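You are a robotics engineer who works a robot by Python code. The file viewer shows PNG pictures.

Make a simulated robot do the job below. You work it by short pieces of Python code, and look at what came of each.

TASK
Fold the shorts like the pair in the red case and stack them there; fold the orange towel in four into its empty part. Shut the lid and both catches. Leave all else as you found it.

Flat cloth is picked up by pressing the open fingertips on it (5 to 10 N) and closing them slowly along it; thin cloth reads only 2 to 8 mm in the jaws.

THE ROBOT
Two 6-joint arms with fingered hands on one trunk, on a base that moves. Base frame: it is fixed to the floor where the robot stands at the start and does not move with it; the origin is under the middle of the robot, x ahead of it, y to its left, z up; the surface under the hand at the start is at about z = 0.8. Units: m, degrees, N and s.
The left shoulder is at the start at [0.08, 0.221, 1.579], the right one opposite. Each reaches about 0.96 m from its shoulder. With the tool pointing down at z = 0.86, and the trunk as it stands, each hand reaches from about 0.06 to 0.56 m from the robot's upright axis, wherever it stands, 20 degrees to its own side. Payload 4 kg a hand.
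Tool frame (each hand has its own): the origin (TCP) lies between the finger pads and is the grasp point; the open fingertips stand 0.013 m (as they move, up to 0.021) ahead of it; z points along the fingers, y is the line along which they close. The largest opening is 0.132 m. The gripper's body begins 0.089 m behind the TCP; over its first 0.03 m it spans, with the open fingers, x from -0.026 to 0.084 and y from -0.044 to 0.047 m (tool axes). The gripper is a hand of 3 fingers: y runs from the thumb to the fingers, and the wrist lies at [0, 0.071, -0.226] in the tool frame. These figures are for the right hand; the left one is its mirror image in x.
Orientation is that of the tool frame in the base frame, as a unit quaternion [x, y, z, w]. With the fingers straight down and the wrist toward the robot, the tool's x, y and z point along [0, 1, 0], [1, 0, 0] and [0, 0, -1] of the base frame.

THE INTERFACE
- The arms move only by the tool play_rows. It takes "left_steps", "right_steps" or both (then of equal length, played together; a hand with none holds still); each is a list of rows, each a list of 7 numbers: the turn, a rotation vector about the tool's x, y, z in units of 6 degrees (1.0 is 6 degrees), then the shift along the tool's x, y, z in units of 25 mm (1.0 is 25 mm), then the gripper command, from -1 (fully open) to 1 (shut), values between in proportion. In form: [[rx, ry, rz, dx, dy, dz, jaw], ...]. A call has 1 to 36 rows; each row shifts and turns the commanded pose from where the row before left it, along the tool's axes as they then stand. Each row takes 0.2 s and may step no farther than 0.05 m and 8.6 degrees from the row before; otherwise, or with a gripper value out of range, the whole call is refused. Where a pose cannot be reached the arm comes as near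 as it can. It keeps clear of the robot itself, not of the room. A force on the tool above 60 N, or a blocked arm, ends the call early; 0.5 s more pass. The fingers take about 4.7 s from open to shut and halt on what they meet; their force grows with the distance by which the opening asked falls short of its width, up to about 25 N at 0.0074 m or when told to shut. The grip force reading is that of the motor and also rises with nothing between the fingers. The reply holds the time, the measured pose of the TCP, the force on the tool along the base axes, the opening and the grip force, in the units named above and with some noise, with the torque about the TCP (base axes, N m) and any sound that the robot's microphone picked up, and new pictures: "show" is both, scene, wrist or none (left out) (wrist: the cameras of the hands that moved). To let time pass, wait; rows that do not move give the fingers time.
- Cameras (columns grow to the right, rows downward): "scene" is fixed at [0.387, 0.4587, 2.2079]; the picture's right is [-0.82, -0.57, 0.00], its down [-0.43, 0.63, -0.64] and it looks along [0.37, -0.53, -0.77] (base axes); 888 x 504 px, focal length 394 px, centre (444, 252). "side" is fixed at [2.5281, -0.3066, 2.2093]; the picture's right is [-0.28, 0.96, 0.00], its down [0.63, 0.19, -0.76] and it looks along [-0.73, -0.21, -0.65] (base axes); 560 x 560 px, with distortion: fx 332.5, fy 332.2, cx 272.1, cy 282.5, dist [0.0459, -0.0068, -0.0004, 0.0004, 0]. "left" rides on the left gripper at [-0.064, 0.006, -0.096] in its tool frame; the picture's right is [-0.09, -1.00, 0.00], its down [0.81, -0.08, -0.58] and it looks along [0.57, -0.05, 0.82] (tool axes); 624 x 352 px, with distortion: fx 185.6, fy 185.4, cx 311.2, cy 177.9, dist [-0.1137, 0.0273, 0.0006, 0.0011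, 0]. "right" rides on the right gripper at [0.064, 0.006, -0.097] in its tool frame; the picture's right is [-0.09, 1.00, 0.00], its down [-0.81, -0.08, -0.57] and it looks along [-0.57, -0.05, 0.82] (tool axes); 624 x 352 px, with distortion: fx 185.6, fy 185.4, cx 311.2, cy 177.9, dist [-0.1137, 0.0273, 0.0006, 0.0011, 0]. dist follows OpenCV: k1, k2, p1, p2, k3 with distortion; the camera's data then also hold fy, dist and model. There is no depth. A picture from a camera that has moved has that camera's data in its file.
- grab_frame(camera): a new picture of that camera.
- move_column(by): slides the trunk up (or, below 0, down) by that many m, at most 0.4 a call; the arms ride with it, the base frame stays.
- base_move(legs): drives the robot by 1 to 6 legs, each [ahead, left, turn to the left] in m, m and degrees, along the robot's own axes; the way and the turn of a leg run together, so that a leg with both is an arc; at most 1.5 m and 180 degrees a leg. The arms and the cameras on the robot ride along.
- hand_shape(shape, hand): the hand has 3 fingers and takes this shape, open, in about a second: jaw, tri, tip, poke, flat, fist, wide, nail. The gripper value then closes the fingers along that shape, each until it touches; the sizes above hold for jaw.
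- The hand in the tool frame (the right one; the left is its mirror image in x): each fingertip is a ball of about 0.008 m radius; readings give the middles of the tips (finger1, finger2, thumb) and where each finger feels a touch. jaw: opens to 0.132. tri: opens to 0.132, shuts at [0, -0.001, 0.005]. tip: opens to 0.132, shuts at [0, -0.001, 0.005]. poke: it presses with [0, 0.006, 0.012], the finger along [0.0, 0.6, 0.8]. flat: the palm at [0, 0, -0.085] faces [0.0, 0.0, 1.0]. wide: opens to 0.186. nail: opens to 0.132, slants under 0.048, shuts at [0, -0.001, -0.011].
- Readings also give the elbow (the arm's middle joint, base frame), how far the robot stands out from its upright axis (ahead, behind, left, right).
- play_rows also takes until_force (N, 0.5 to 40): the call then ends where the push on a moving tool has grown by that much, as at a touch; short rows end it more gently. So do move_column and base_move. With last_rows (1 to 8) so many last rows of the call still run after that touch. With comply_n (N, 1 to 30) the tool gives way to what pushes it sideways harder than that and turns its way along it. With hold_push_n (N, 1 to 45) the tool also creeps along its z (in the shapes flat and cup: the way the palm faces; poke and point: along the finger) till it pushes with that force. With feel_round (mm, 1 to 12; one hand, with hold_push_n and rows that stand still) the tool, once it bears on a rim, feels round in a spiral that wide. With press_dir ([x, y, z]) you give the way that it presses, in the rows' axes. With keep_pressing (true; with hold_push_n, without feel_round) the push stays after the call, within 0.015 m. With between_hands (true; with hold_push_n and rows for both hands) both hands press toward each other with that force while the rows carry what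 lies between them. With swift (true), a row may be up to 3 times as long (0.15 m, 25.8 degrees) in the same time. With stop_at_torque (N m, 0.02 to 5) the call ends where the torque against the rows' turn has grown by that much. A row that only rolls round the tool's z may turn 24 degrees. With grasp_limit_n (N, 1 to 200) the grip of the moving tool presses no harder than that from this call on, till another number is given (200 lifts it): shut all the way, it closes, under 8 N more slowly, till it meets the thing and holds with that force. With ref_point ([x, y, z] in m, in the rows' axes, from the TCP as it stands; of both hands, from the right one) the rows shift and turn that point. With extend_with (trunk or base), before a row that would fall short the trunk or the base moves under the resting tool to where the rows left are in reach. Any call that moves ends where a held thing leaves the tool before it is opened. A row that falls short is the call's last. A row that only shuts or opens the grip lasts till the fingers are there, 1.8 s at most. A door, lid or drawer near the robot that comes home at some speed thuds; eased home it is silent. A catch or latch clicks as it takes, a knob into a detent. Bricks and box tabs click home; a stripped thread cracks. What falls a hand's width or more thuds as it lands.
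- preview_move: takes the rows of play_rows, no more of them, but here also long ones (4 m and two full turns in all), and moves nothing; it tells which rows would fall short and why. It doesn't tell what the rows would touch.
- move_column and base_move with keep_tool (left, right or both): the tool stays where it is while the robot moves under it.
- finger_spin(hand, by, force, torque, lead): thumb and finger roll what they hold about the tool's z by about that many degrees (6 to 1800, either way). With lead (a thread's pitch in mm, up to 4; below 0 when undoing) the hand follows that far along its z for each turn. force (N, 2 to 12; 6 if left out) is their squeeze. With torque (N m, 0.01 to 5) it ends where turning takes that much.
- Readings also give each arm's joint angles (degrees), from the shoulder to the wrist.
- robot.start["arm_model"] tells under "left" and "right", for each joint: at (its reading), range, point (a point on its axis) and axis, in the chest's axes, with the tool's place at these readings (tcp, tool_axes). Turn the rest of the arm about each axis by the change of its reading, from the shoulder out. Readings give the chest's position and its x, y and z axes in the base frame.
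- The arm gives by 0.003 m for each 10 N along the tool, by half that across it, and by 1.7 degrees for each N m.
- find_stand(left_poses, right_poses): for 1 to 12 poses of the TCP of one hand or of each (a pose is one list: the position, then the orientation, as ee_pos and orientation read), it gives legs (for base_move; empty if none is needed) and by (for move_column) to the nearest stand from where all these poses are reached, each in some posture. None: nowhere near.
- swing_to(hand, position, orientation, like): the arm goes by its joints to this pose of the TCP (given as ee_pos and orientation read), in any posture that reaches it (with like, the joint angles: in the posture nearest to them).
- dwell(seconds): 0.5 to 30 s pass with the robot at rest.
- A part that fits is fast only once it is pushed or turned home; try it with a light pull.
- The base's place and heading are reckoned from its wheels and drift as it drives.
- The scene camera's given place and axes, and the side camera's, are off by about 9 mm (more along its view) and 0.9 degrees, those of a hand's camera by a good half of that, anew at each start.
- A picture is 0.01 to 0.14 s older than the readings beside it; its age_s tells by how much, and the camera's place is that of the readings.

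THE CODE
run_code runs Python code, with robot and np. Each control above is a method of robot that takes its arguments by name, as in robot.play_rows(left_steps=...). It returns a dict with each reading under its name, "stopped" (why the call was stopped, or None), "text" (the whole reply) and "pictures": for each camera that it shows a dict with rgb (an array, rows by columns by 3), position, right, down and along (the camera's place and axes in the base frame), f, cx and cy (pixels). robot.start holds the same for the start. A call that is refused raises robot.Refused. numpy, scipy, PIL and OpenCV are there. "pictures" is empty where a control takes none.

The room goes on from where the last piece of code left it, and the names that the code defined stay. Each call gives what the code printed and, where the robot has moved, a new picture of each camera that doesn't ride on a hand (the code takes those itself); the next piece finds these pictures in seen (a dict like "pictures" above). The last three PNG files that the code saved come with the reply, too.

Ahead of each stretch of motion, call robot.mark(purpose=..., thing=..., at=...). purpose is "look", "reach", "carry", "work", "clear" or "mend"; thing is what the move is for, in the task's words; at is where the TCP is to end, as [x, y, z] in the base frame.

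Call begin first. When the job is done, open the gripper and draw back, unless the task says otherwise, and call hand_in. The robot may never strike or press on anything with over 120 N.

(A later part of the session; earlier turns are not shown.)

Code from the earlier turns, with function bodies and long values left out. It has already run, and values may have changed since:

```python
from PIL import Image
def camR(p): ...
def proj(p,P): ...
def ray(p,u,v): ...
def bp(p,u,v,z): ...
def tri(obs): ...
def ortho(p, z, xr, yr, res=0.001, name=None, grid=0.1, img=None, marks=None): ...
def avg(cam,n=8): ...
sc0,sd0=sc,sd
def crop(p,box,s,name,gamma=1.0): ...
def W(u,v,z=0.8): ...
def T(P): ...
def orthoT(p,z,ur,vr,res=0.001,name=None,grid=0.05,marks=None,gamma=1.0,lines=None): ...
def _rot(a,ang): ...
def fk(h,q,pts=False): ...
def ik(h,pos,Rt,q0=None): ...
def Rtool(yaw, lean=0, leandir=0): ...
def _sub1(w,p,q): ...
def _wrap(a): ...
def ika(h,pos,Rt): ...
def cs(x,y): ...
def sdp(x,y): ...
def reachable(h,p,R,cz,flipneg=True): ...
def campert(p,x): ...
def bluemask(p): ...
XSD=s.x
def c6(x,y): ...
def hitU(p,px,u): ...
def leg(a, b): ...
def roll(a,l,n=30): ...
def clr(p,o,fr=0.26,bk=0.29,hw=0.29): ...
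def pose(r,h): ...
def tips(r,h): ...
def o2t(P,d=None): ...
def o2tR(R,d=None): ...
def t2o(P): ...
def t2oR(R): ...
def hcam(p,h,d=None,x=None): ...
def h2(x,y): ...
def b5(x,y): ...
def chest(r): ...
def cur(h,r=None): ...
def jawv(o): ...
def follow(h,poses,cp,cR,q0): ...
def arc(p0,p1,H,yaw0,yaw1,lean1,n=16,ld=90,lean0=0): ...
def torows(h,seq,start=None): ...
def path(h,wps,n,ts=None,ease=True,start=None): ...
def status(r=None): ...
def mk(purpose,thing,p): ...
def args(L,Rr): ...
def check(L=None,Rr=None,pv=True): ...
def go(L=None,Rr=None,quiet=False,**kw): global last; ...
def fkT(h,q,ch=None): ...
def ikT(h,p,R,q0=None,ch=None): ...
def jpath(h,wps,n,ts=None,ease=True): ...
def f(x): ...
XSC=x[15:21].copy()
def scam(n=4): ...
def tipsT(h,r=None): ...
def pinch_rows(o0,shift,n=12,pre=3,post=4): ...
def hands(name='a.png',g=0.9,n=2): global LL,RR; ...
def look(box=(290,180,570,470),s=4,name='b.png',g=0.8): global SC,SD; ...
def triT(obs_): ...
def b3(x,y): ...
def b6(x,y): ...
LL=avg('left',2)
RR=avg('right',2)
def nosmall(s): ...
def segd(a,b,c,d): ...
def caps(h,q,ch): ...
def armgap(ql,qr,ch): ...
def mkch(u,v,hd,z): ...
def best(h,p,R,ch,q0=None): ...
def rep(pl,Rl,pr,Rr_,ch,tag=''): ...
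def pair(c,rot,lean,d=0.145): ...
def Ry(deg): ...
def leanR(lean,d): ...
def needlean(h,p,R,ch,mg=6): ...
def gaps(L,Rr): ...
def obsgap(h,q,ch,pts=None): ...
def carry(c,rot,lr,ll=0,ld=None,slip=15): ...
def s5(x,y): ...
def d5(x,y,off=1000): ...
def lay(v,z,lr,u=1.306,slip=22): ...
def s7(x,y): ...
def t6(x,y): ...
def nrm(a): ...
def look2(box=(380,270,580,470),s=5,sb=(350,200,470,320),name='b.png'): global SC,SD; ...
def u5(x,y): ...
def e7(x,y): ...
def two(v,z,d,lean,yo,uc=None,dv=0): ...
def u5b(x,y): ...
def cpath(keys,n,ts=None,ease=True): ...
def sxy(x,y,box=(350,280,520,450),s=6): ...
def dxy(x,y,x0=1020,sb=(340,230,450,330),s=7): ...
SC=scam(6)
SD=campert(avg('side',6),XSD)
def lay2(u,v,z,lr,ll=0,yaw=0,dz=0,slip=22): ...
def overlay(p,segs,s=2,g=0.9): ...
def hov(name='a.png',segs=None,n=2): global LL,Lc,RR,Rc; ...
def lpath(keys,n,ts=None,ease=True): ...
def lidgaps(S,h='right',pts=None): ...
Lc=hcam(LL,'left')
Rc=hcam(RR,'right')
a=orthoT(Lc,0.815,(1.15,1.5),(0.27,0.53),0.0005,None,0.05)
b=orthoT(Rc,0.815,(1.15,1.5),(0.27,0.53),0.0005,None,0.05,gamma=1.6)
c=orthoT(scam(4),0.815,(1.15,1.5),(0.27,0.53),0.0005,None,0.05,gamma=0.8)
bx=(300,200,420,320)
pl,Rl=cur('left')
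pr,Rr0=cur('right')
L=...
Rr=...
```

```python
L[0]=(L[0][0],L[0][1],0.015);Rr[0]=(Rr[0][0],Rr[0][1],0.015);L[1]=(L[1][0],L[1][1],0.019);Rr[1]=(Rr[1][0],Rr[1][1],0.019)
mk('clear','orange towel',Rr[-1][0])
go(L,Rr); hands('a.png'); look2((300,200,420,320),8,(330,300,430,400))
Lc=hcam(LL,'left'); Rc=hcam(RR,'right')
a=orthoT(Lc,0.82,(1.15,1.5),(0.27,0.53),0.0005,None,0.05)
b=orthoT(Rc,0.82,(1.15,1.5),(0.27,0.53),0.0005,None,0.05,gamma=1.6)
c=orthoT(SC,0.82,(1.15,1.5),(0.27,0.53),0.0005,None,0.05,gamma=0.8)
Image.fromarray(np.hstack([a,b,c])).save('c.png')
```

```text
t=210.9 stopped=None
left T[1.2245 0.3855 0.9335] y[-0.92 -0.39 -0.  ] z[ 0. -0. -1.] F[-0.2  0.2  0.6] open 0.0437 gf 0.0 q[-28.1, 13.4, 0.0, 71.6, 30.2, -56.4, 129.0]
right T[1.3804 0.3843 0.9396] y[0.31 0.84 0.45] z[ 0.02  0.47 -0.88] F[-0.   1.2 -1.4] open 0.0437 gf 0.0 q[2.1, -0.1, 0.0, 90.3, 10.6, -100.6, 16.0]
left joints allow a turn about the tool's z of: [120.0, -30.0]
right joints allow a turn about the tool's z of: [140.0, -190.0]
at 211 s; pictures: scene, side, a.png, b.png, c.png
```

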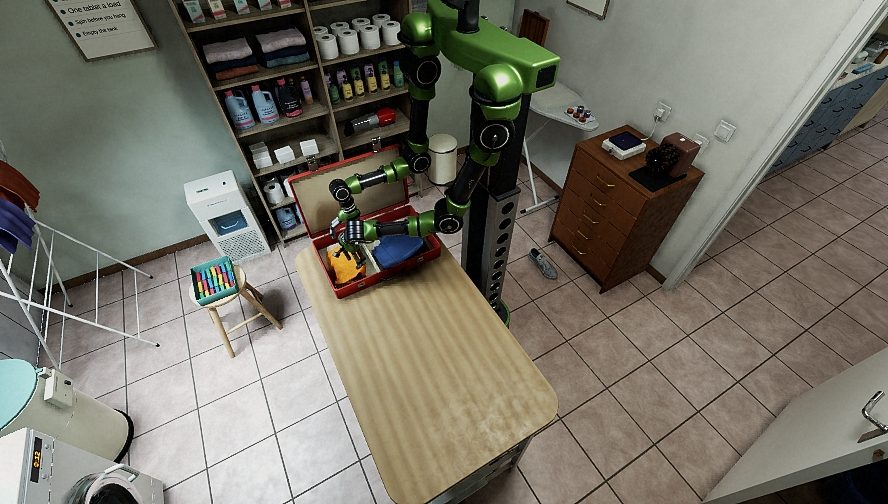

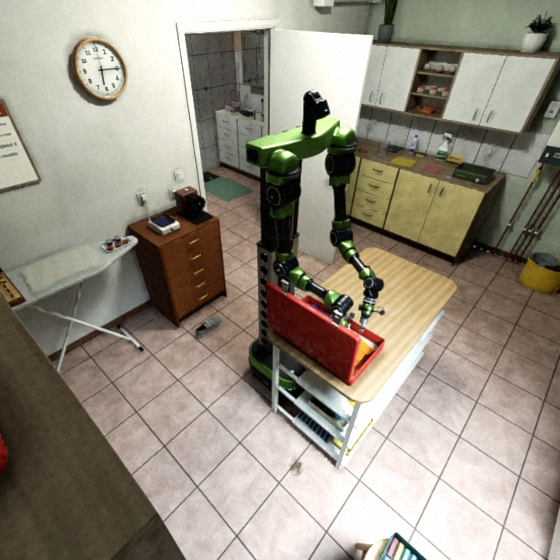

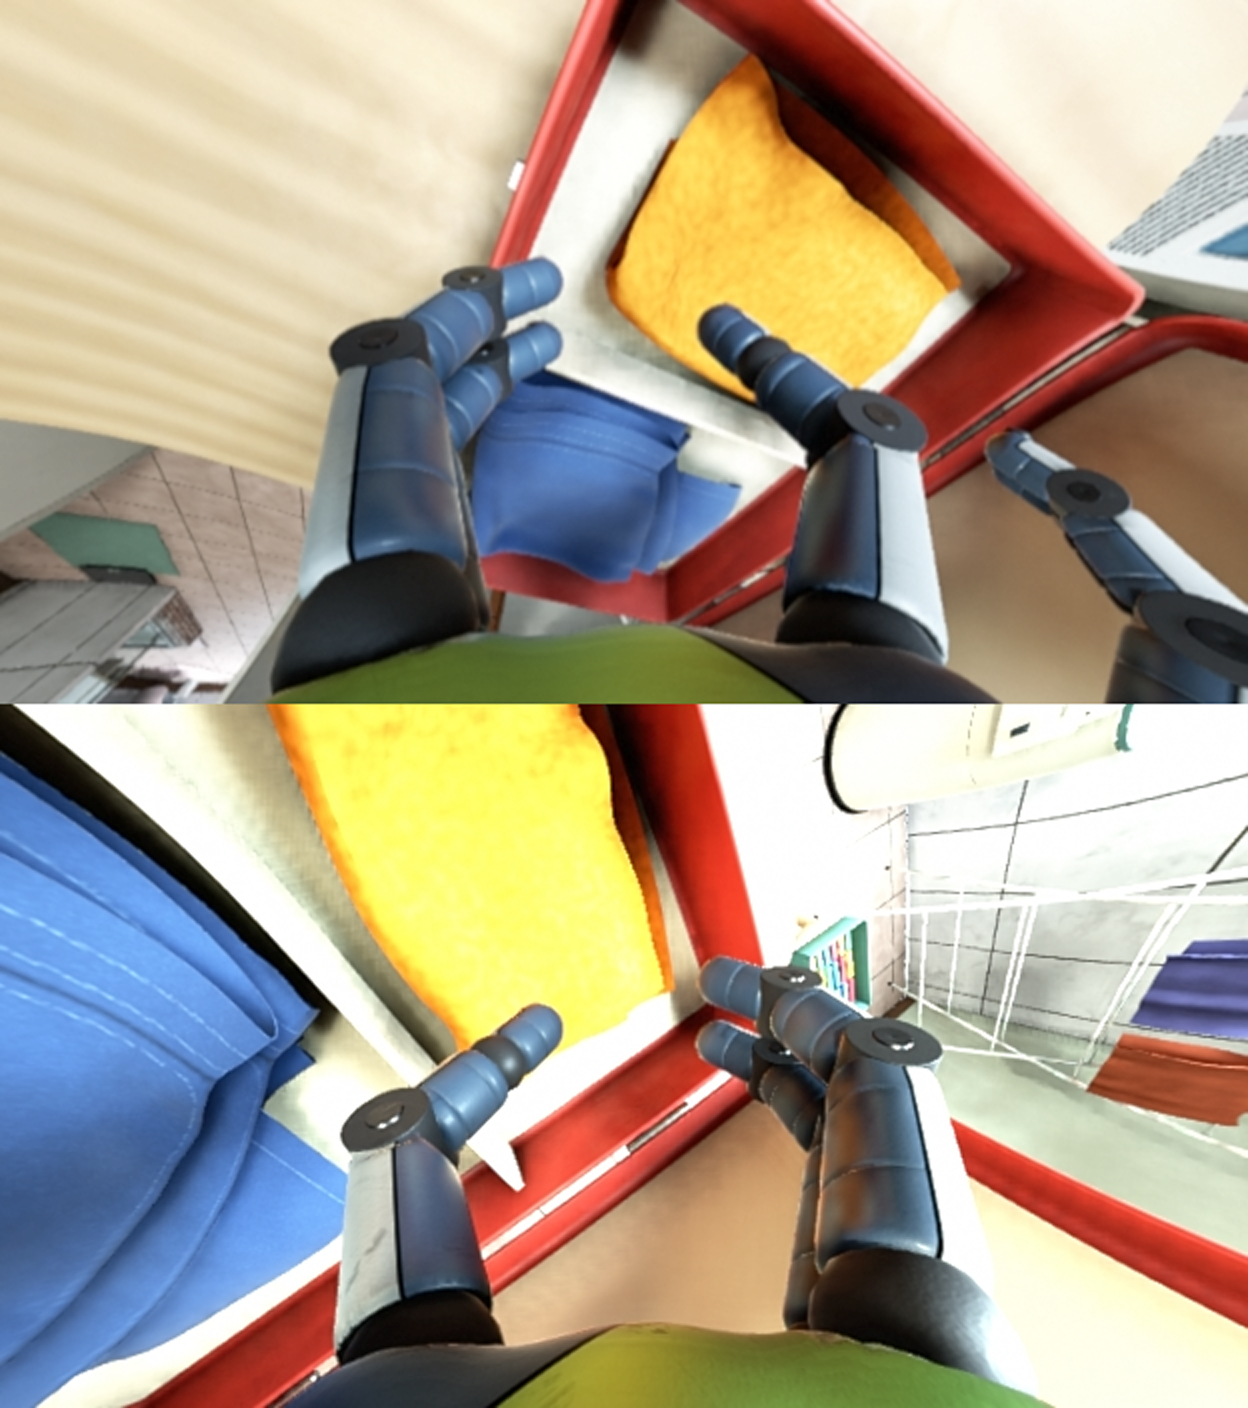

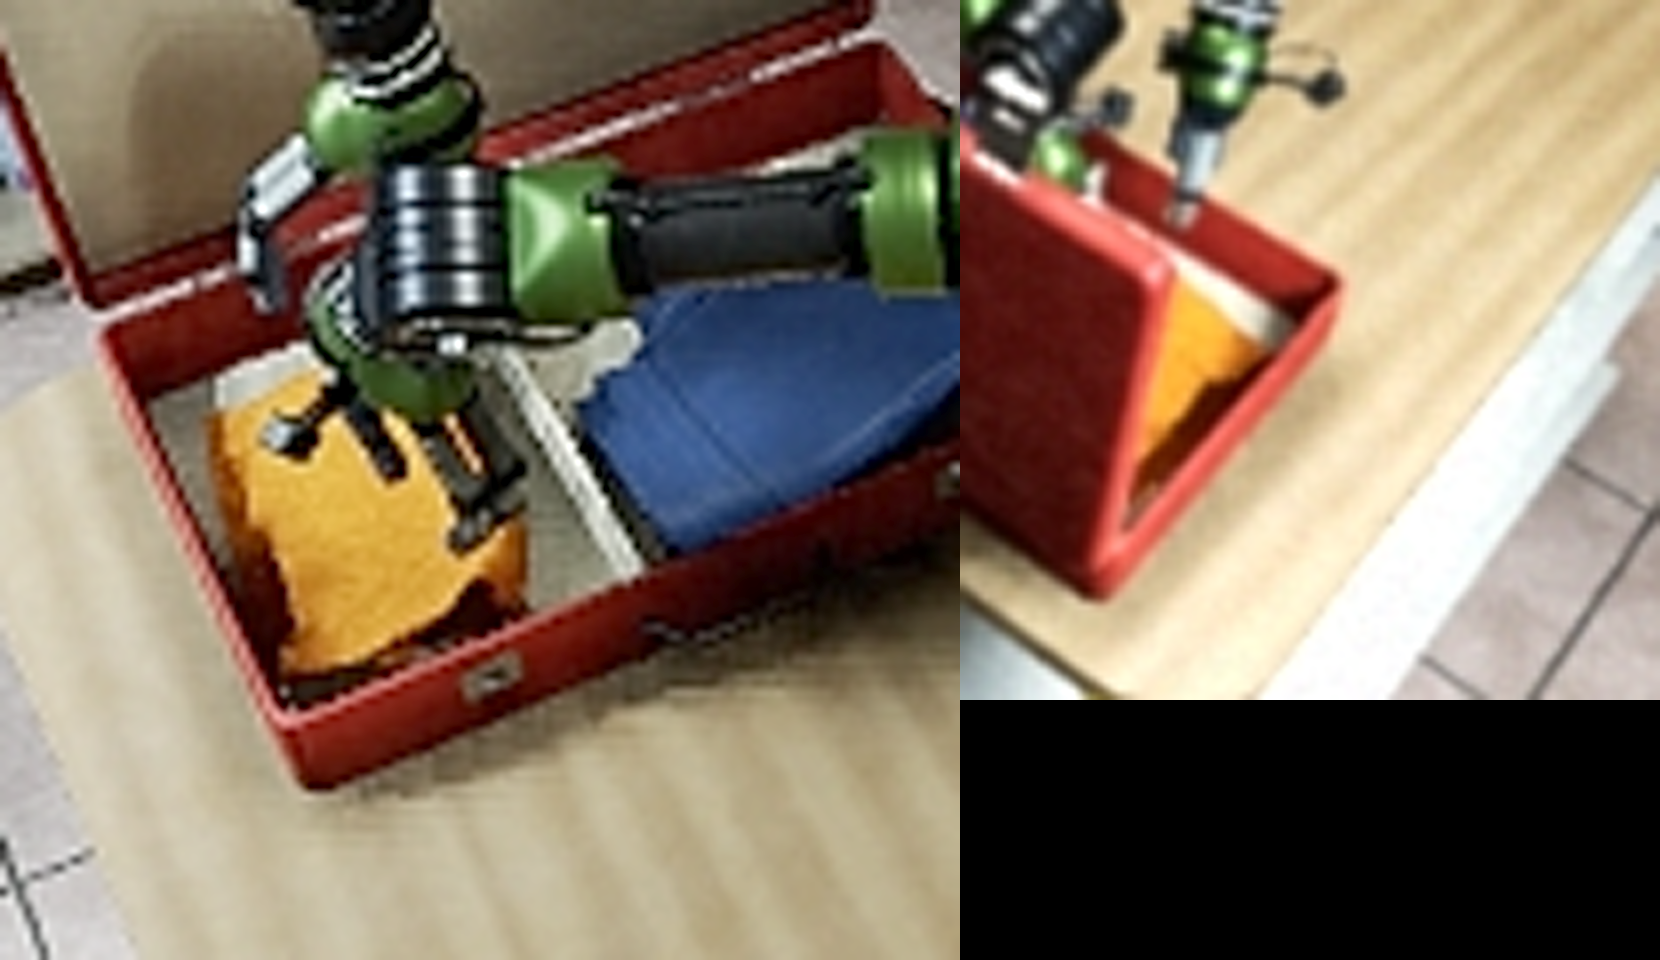

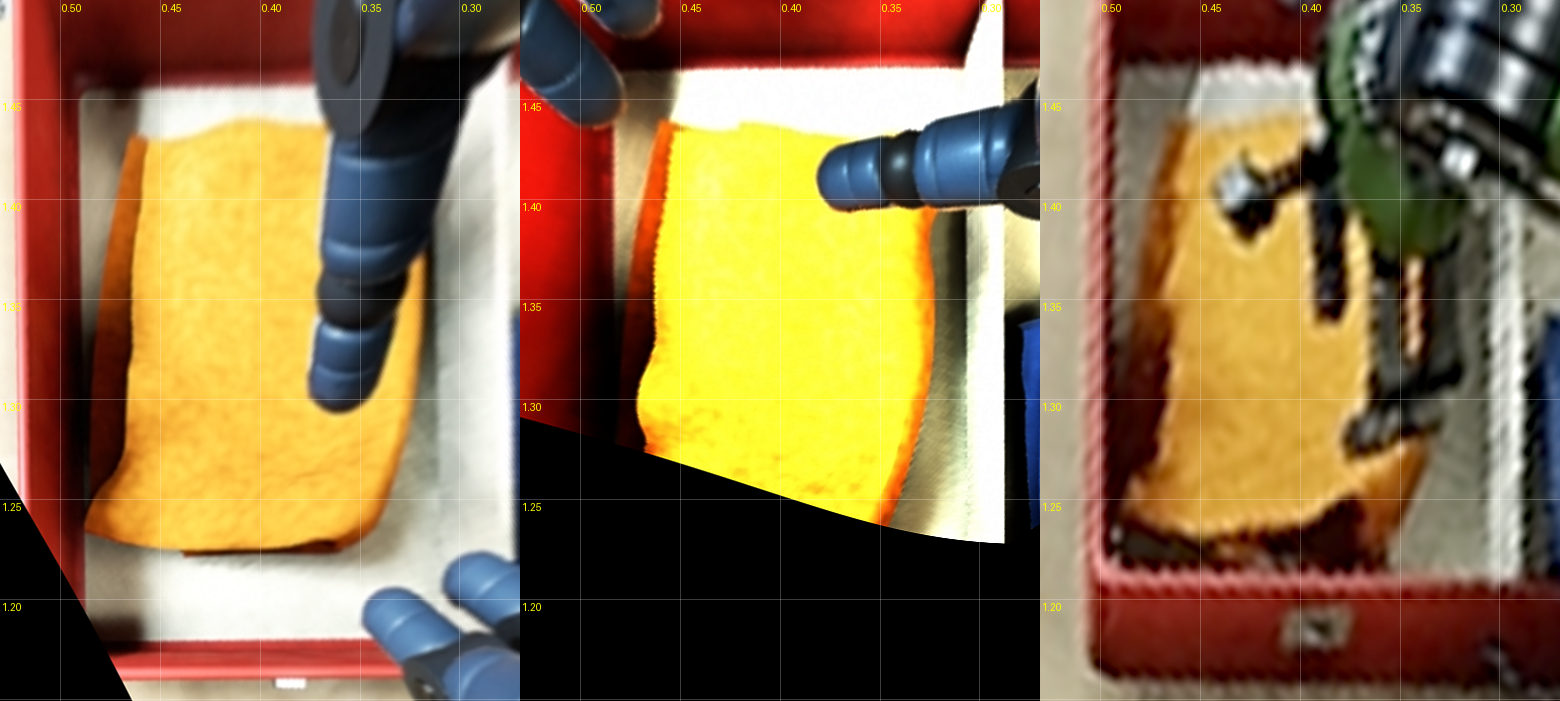

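```python
LL=avg('left',8); crop(LL,(280,0,500,220),6,'a.png',0.55)
SC=scam(10); crop(SC,(322,258,378,298),22,'b.png',0.5)
SD=campert(avg('side',10),XSD); crop(SD,(350,325,395,375),20,'c.png',0.55)
```

```text
at 211 s; pictures: a.png, b.png, c.png
```

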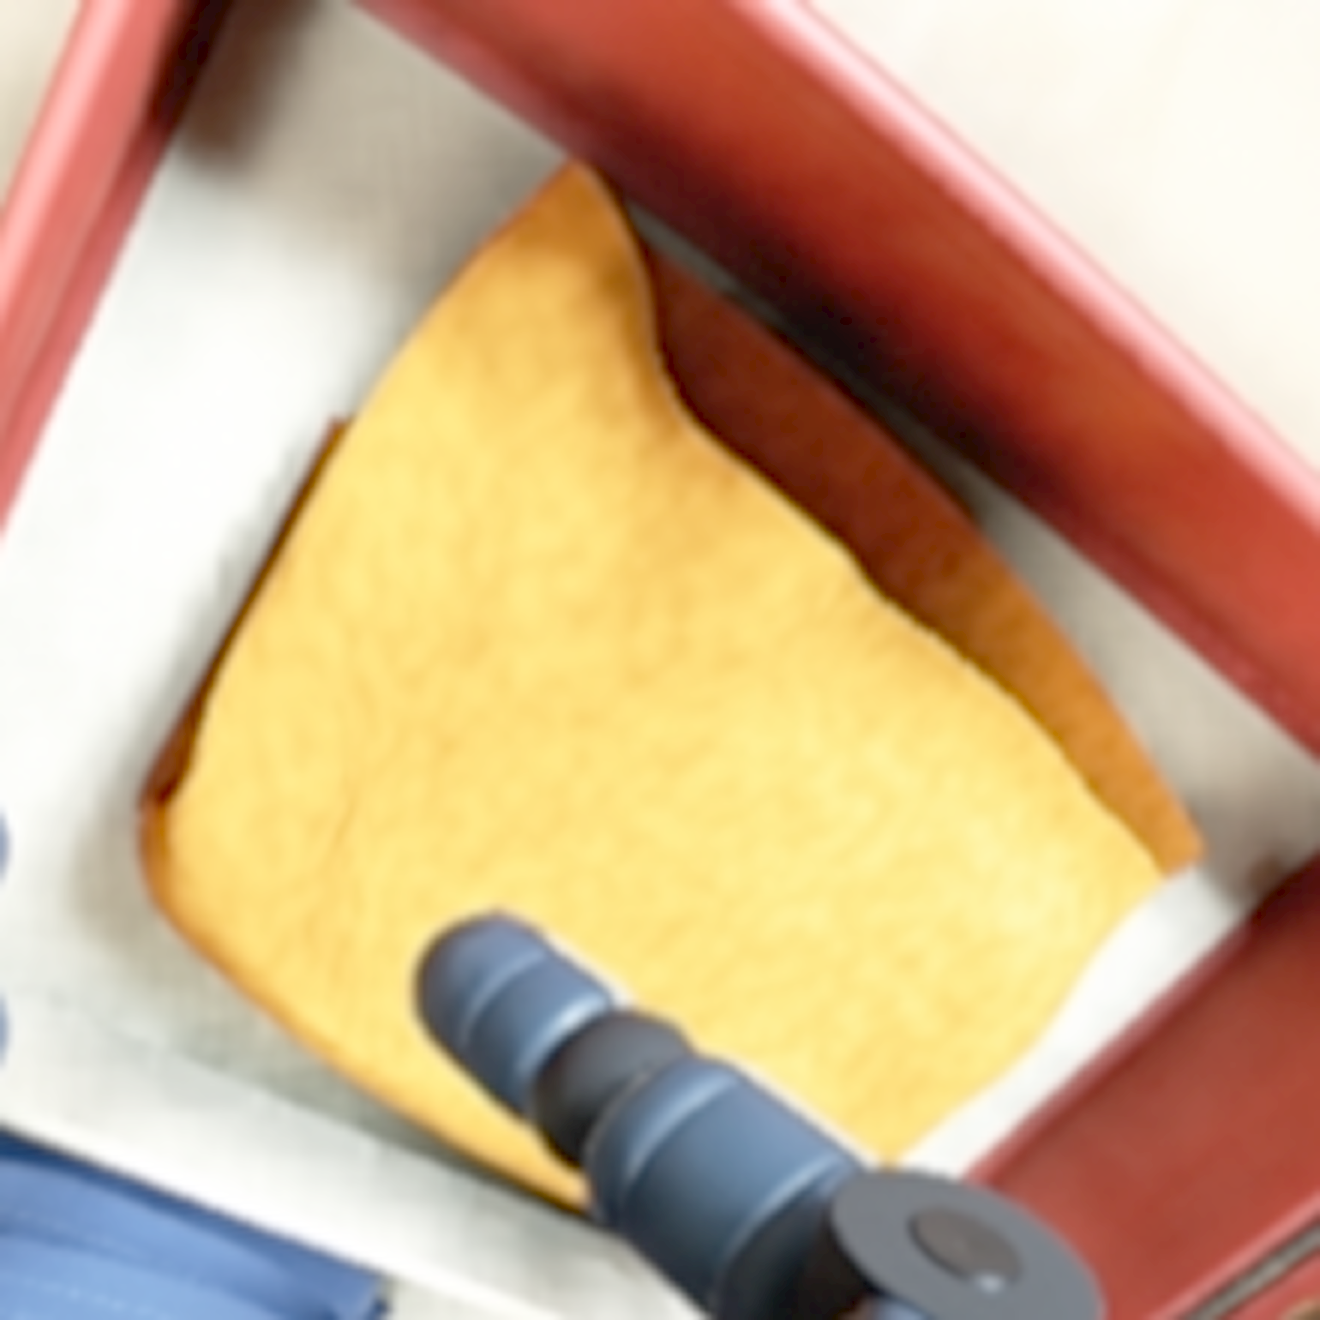

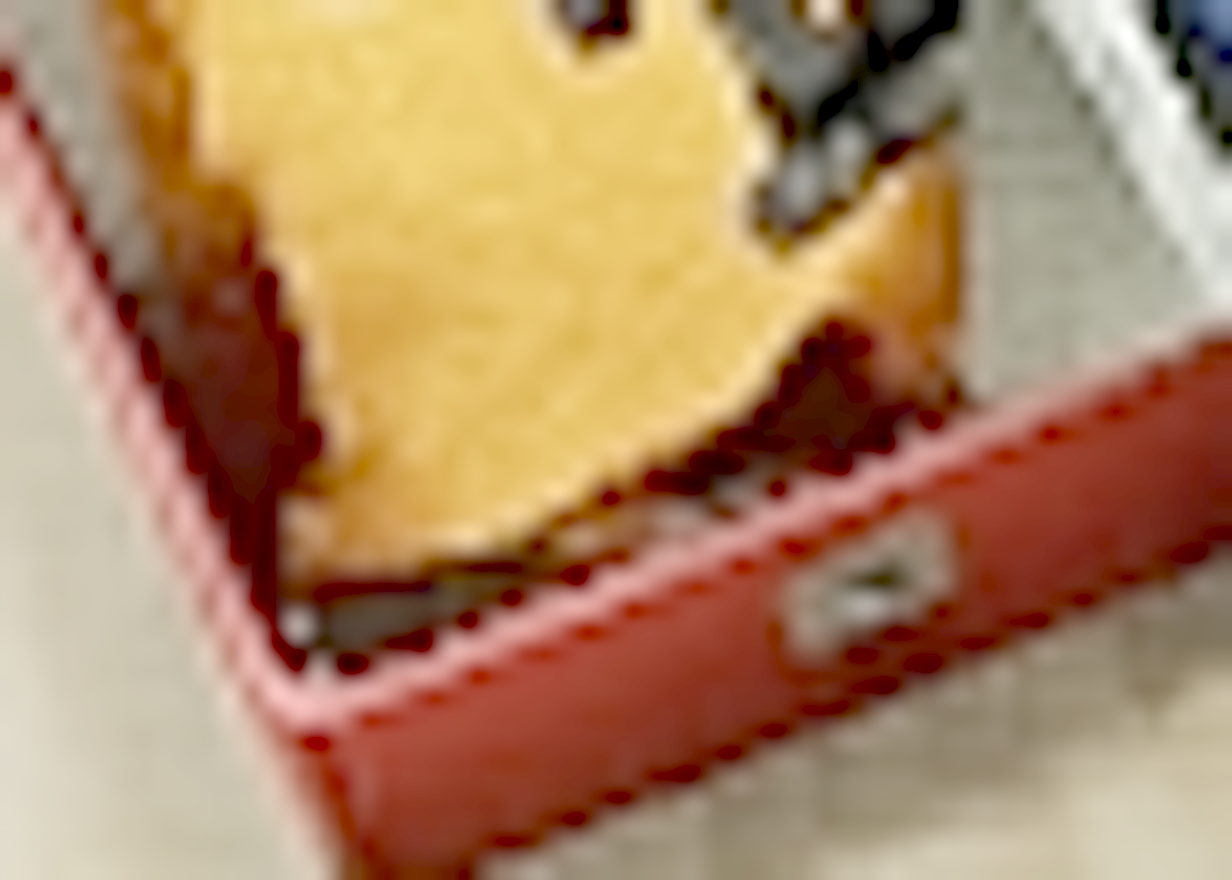

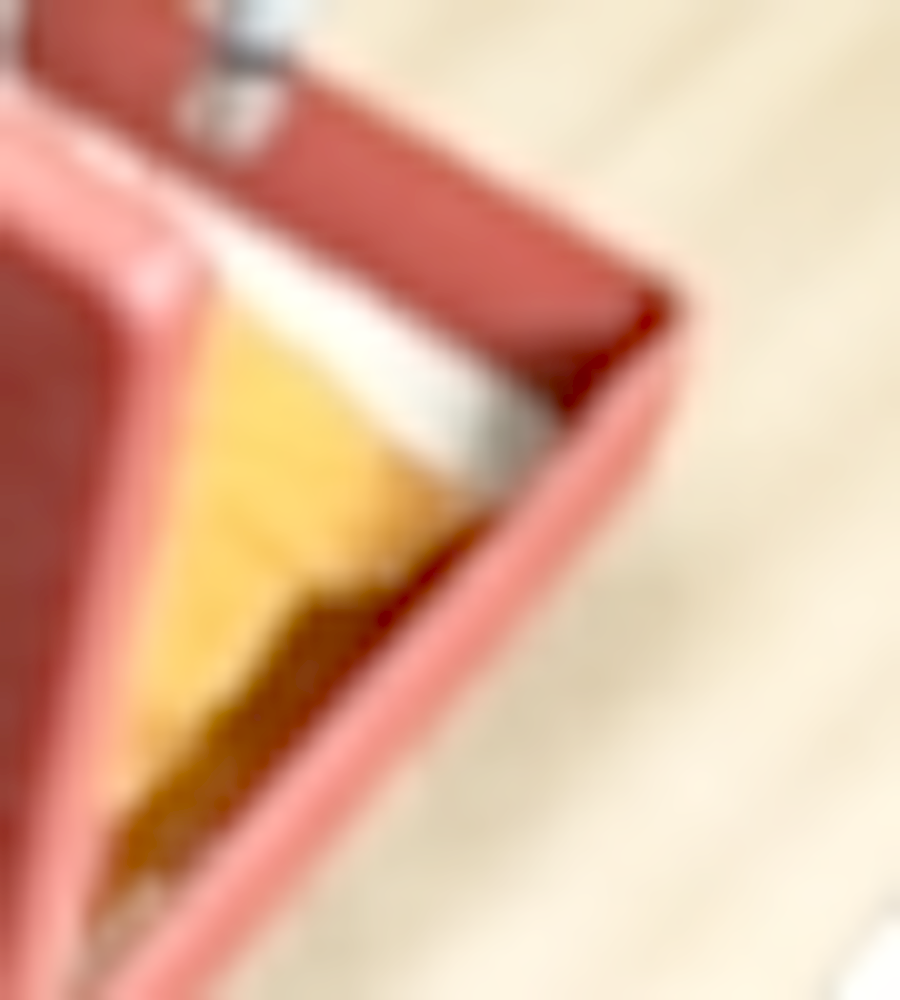

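```python
RR=avg('right',8); Lc=hcam(LL,'left'); Rc=hcam(RR,'right')
crop(RR,(0,100,240,352),5,'a.png',1.2)
crop(LL,(220,170,400,310),7,'b.png',0.9)
a=orthoT(Lc,0.83,(1.15,1.5),(0.0,0.32),0.0005,None,0.05)
b=orthoT(Rc,0.83,(1.15,1.5),(0.0,0.32),0.0005,None,0.05,gamma=1.3)
c=orthoT(SC,0.83,(1.15,1.5),(0.0,0.32),0.0005,None,0.05,gamma=0.6)
d=orthoT(campert(sc0,XSC),0.815,(1.15,1.5),(0.0,0.32),0.0005,None,0.05,gamma=0.7)
Image.fromarray(np.vstack([np.hstack([a,b]),np.hstack([c,d])])).save('c.png')
```

```text
at 211 s; pictures: a.png, b.png, c.png
```

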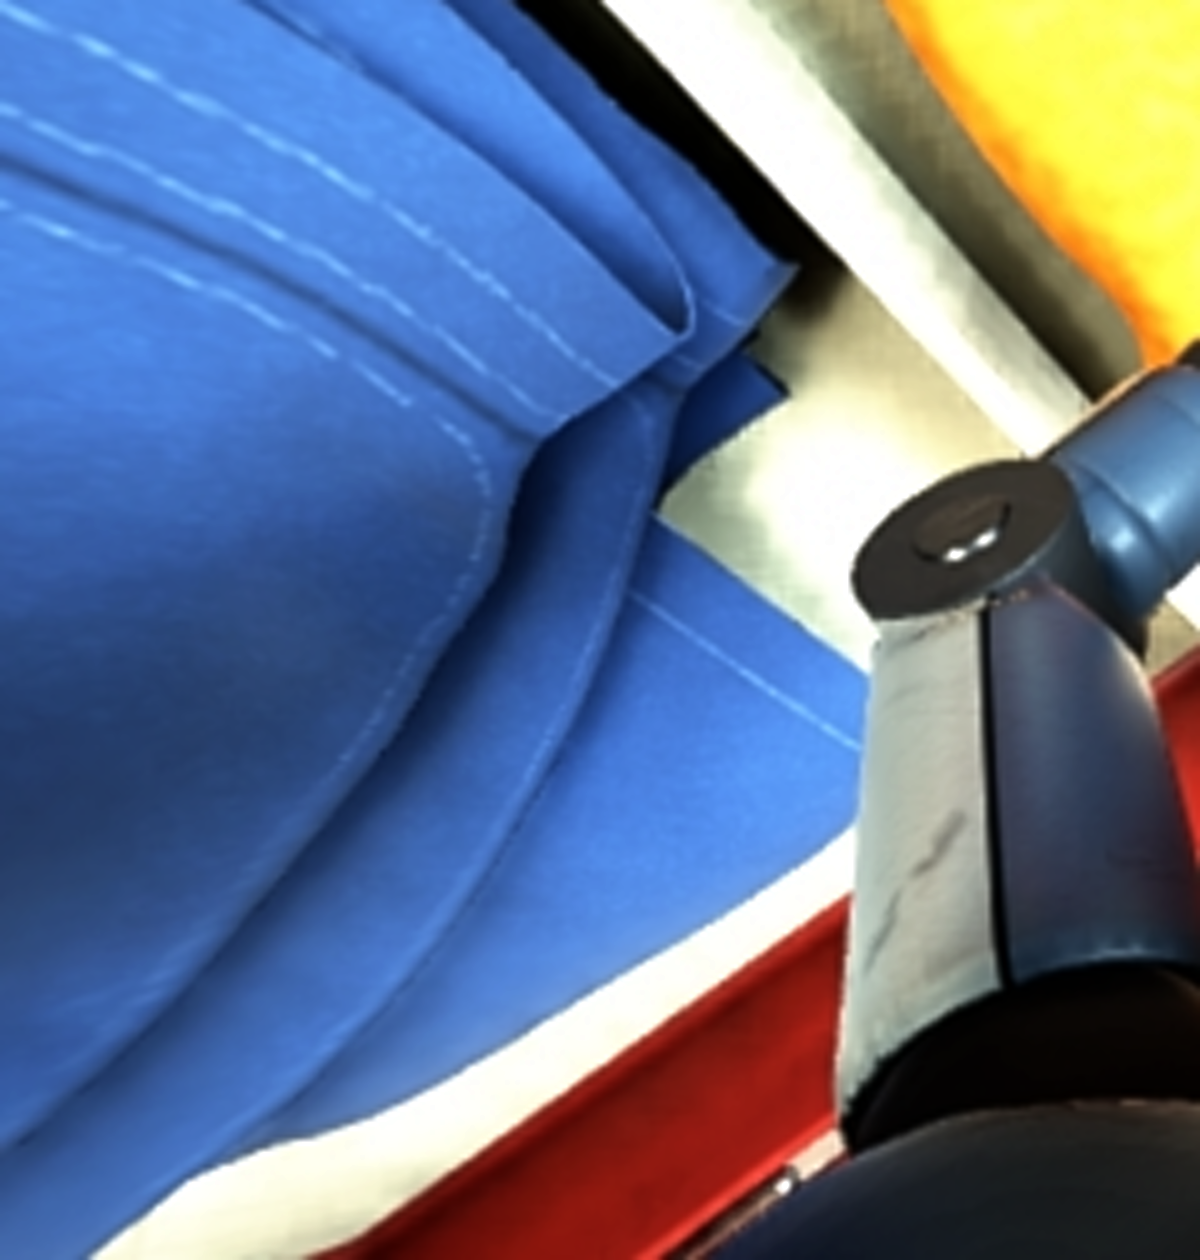

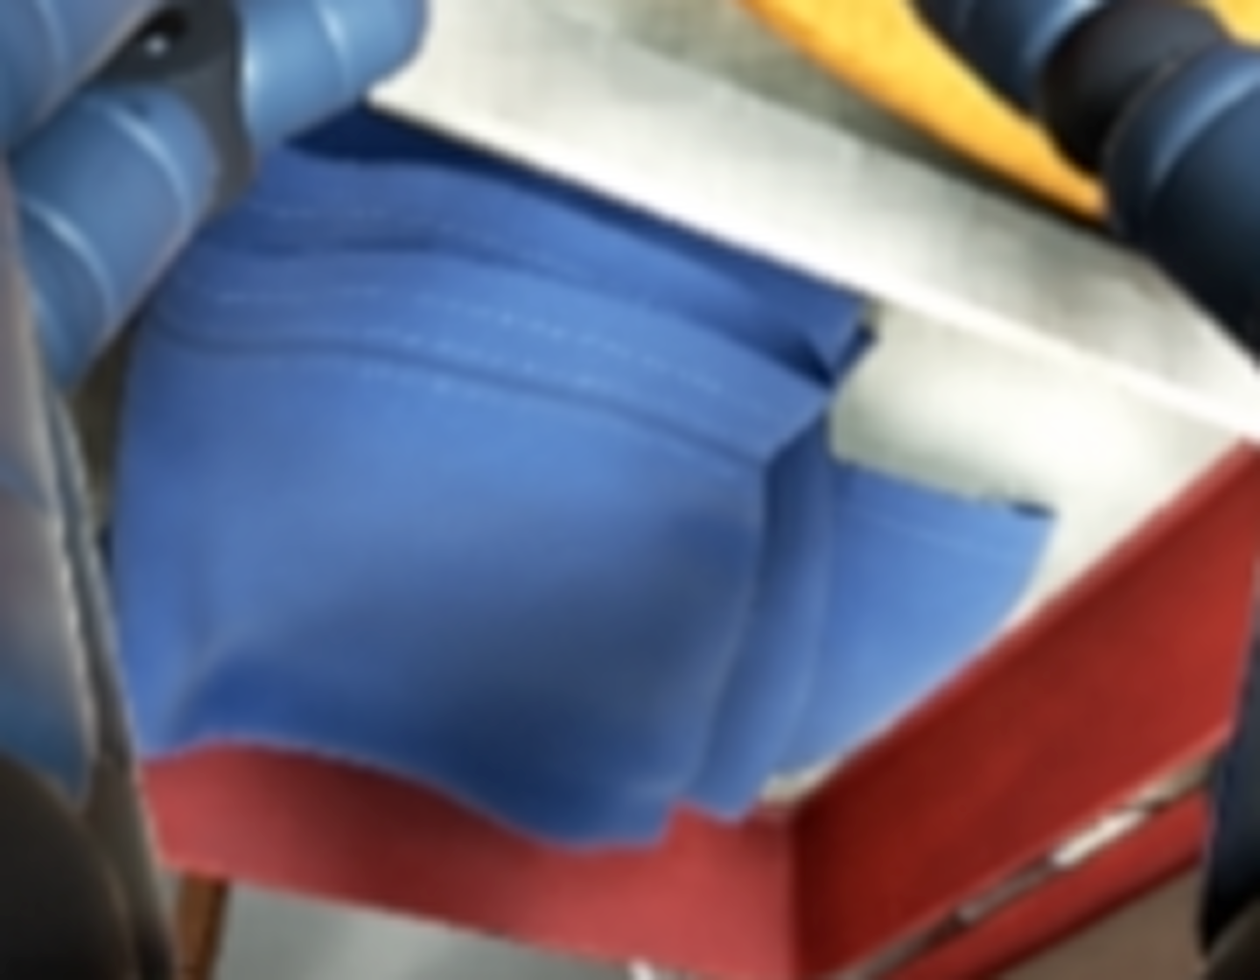

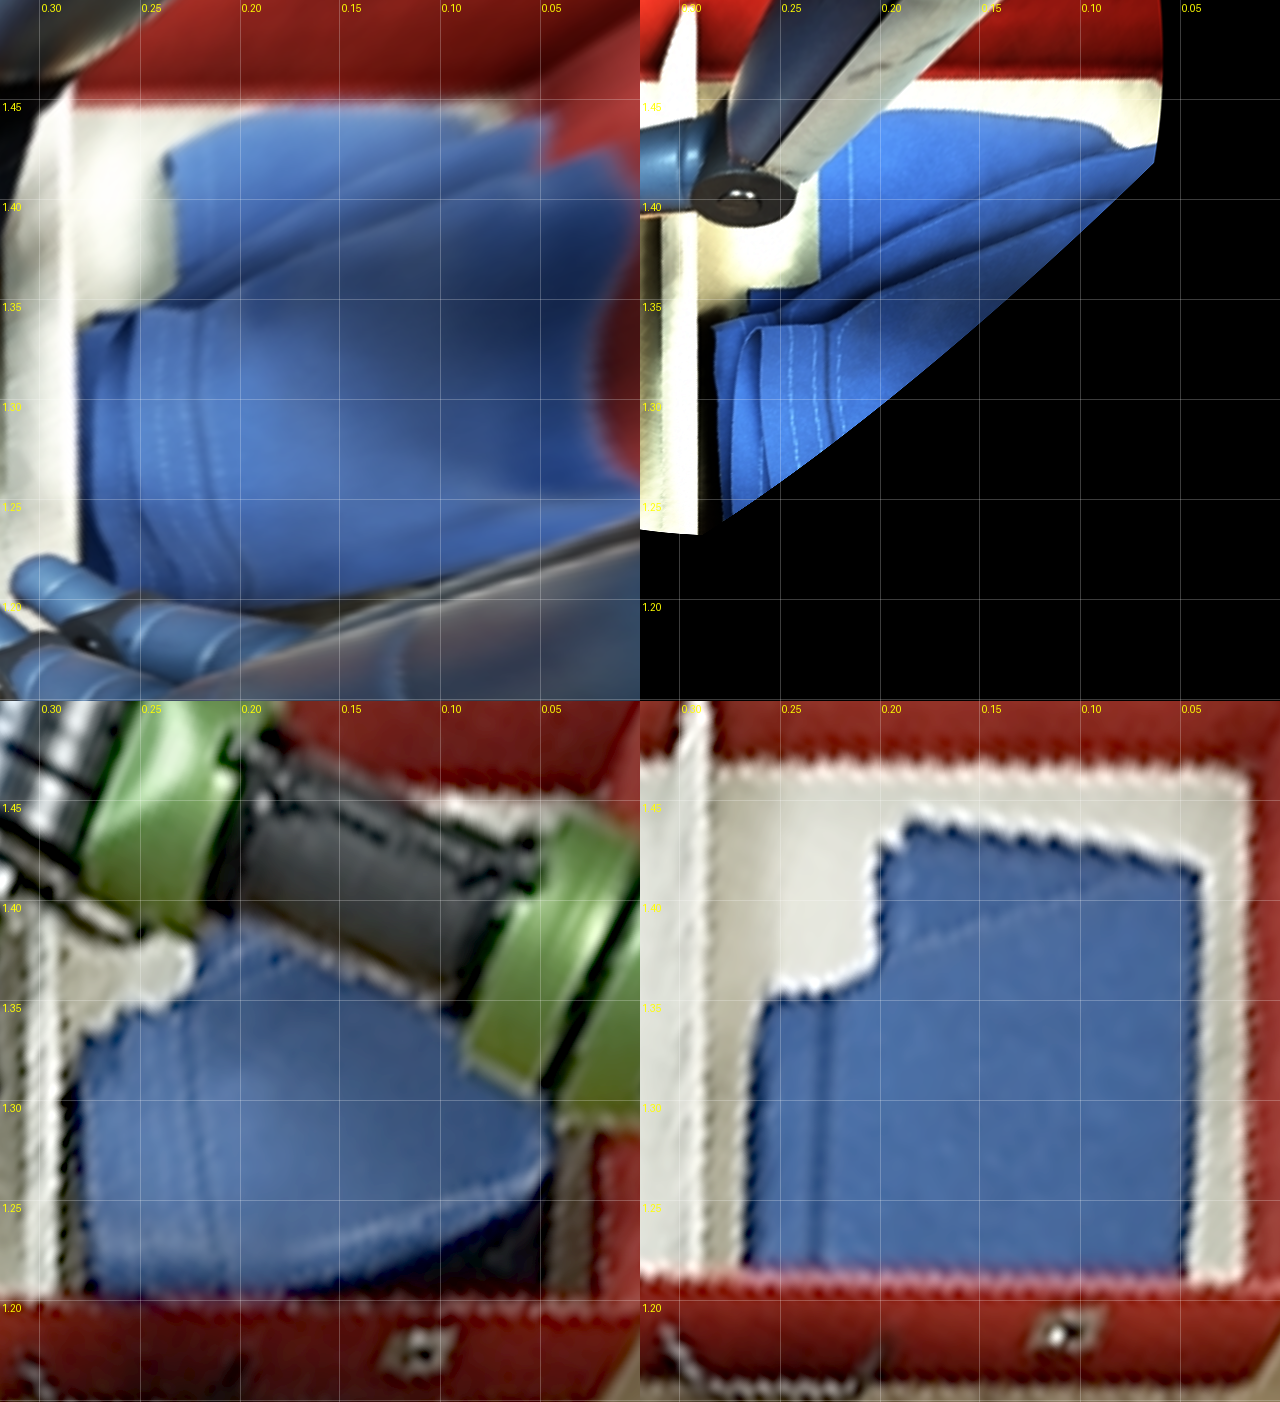

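```python
SC=scam(12); SD=campert(avg('side',12),XSD)
crop(SC,(280,125,420,205),12,'a.png',0.6)
crop(SD,(258,272,378,392),11,'b.png',0.7)
```

```text
at 211 s; pictures: a.png, b.png
```

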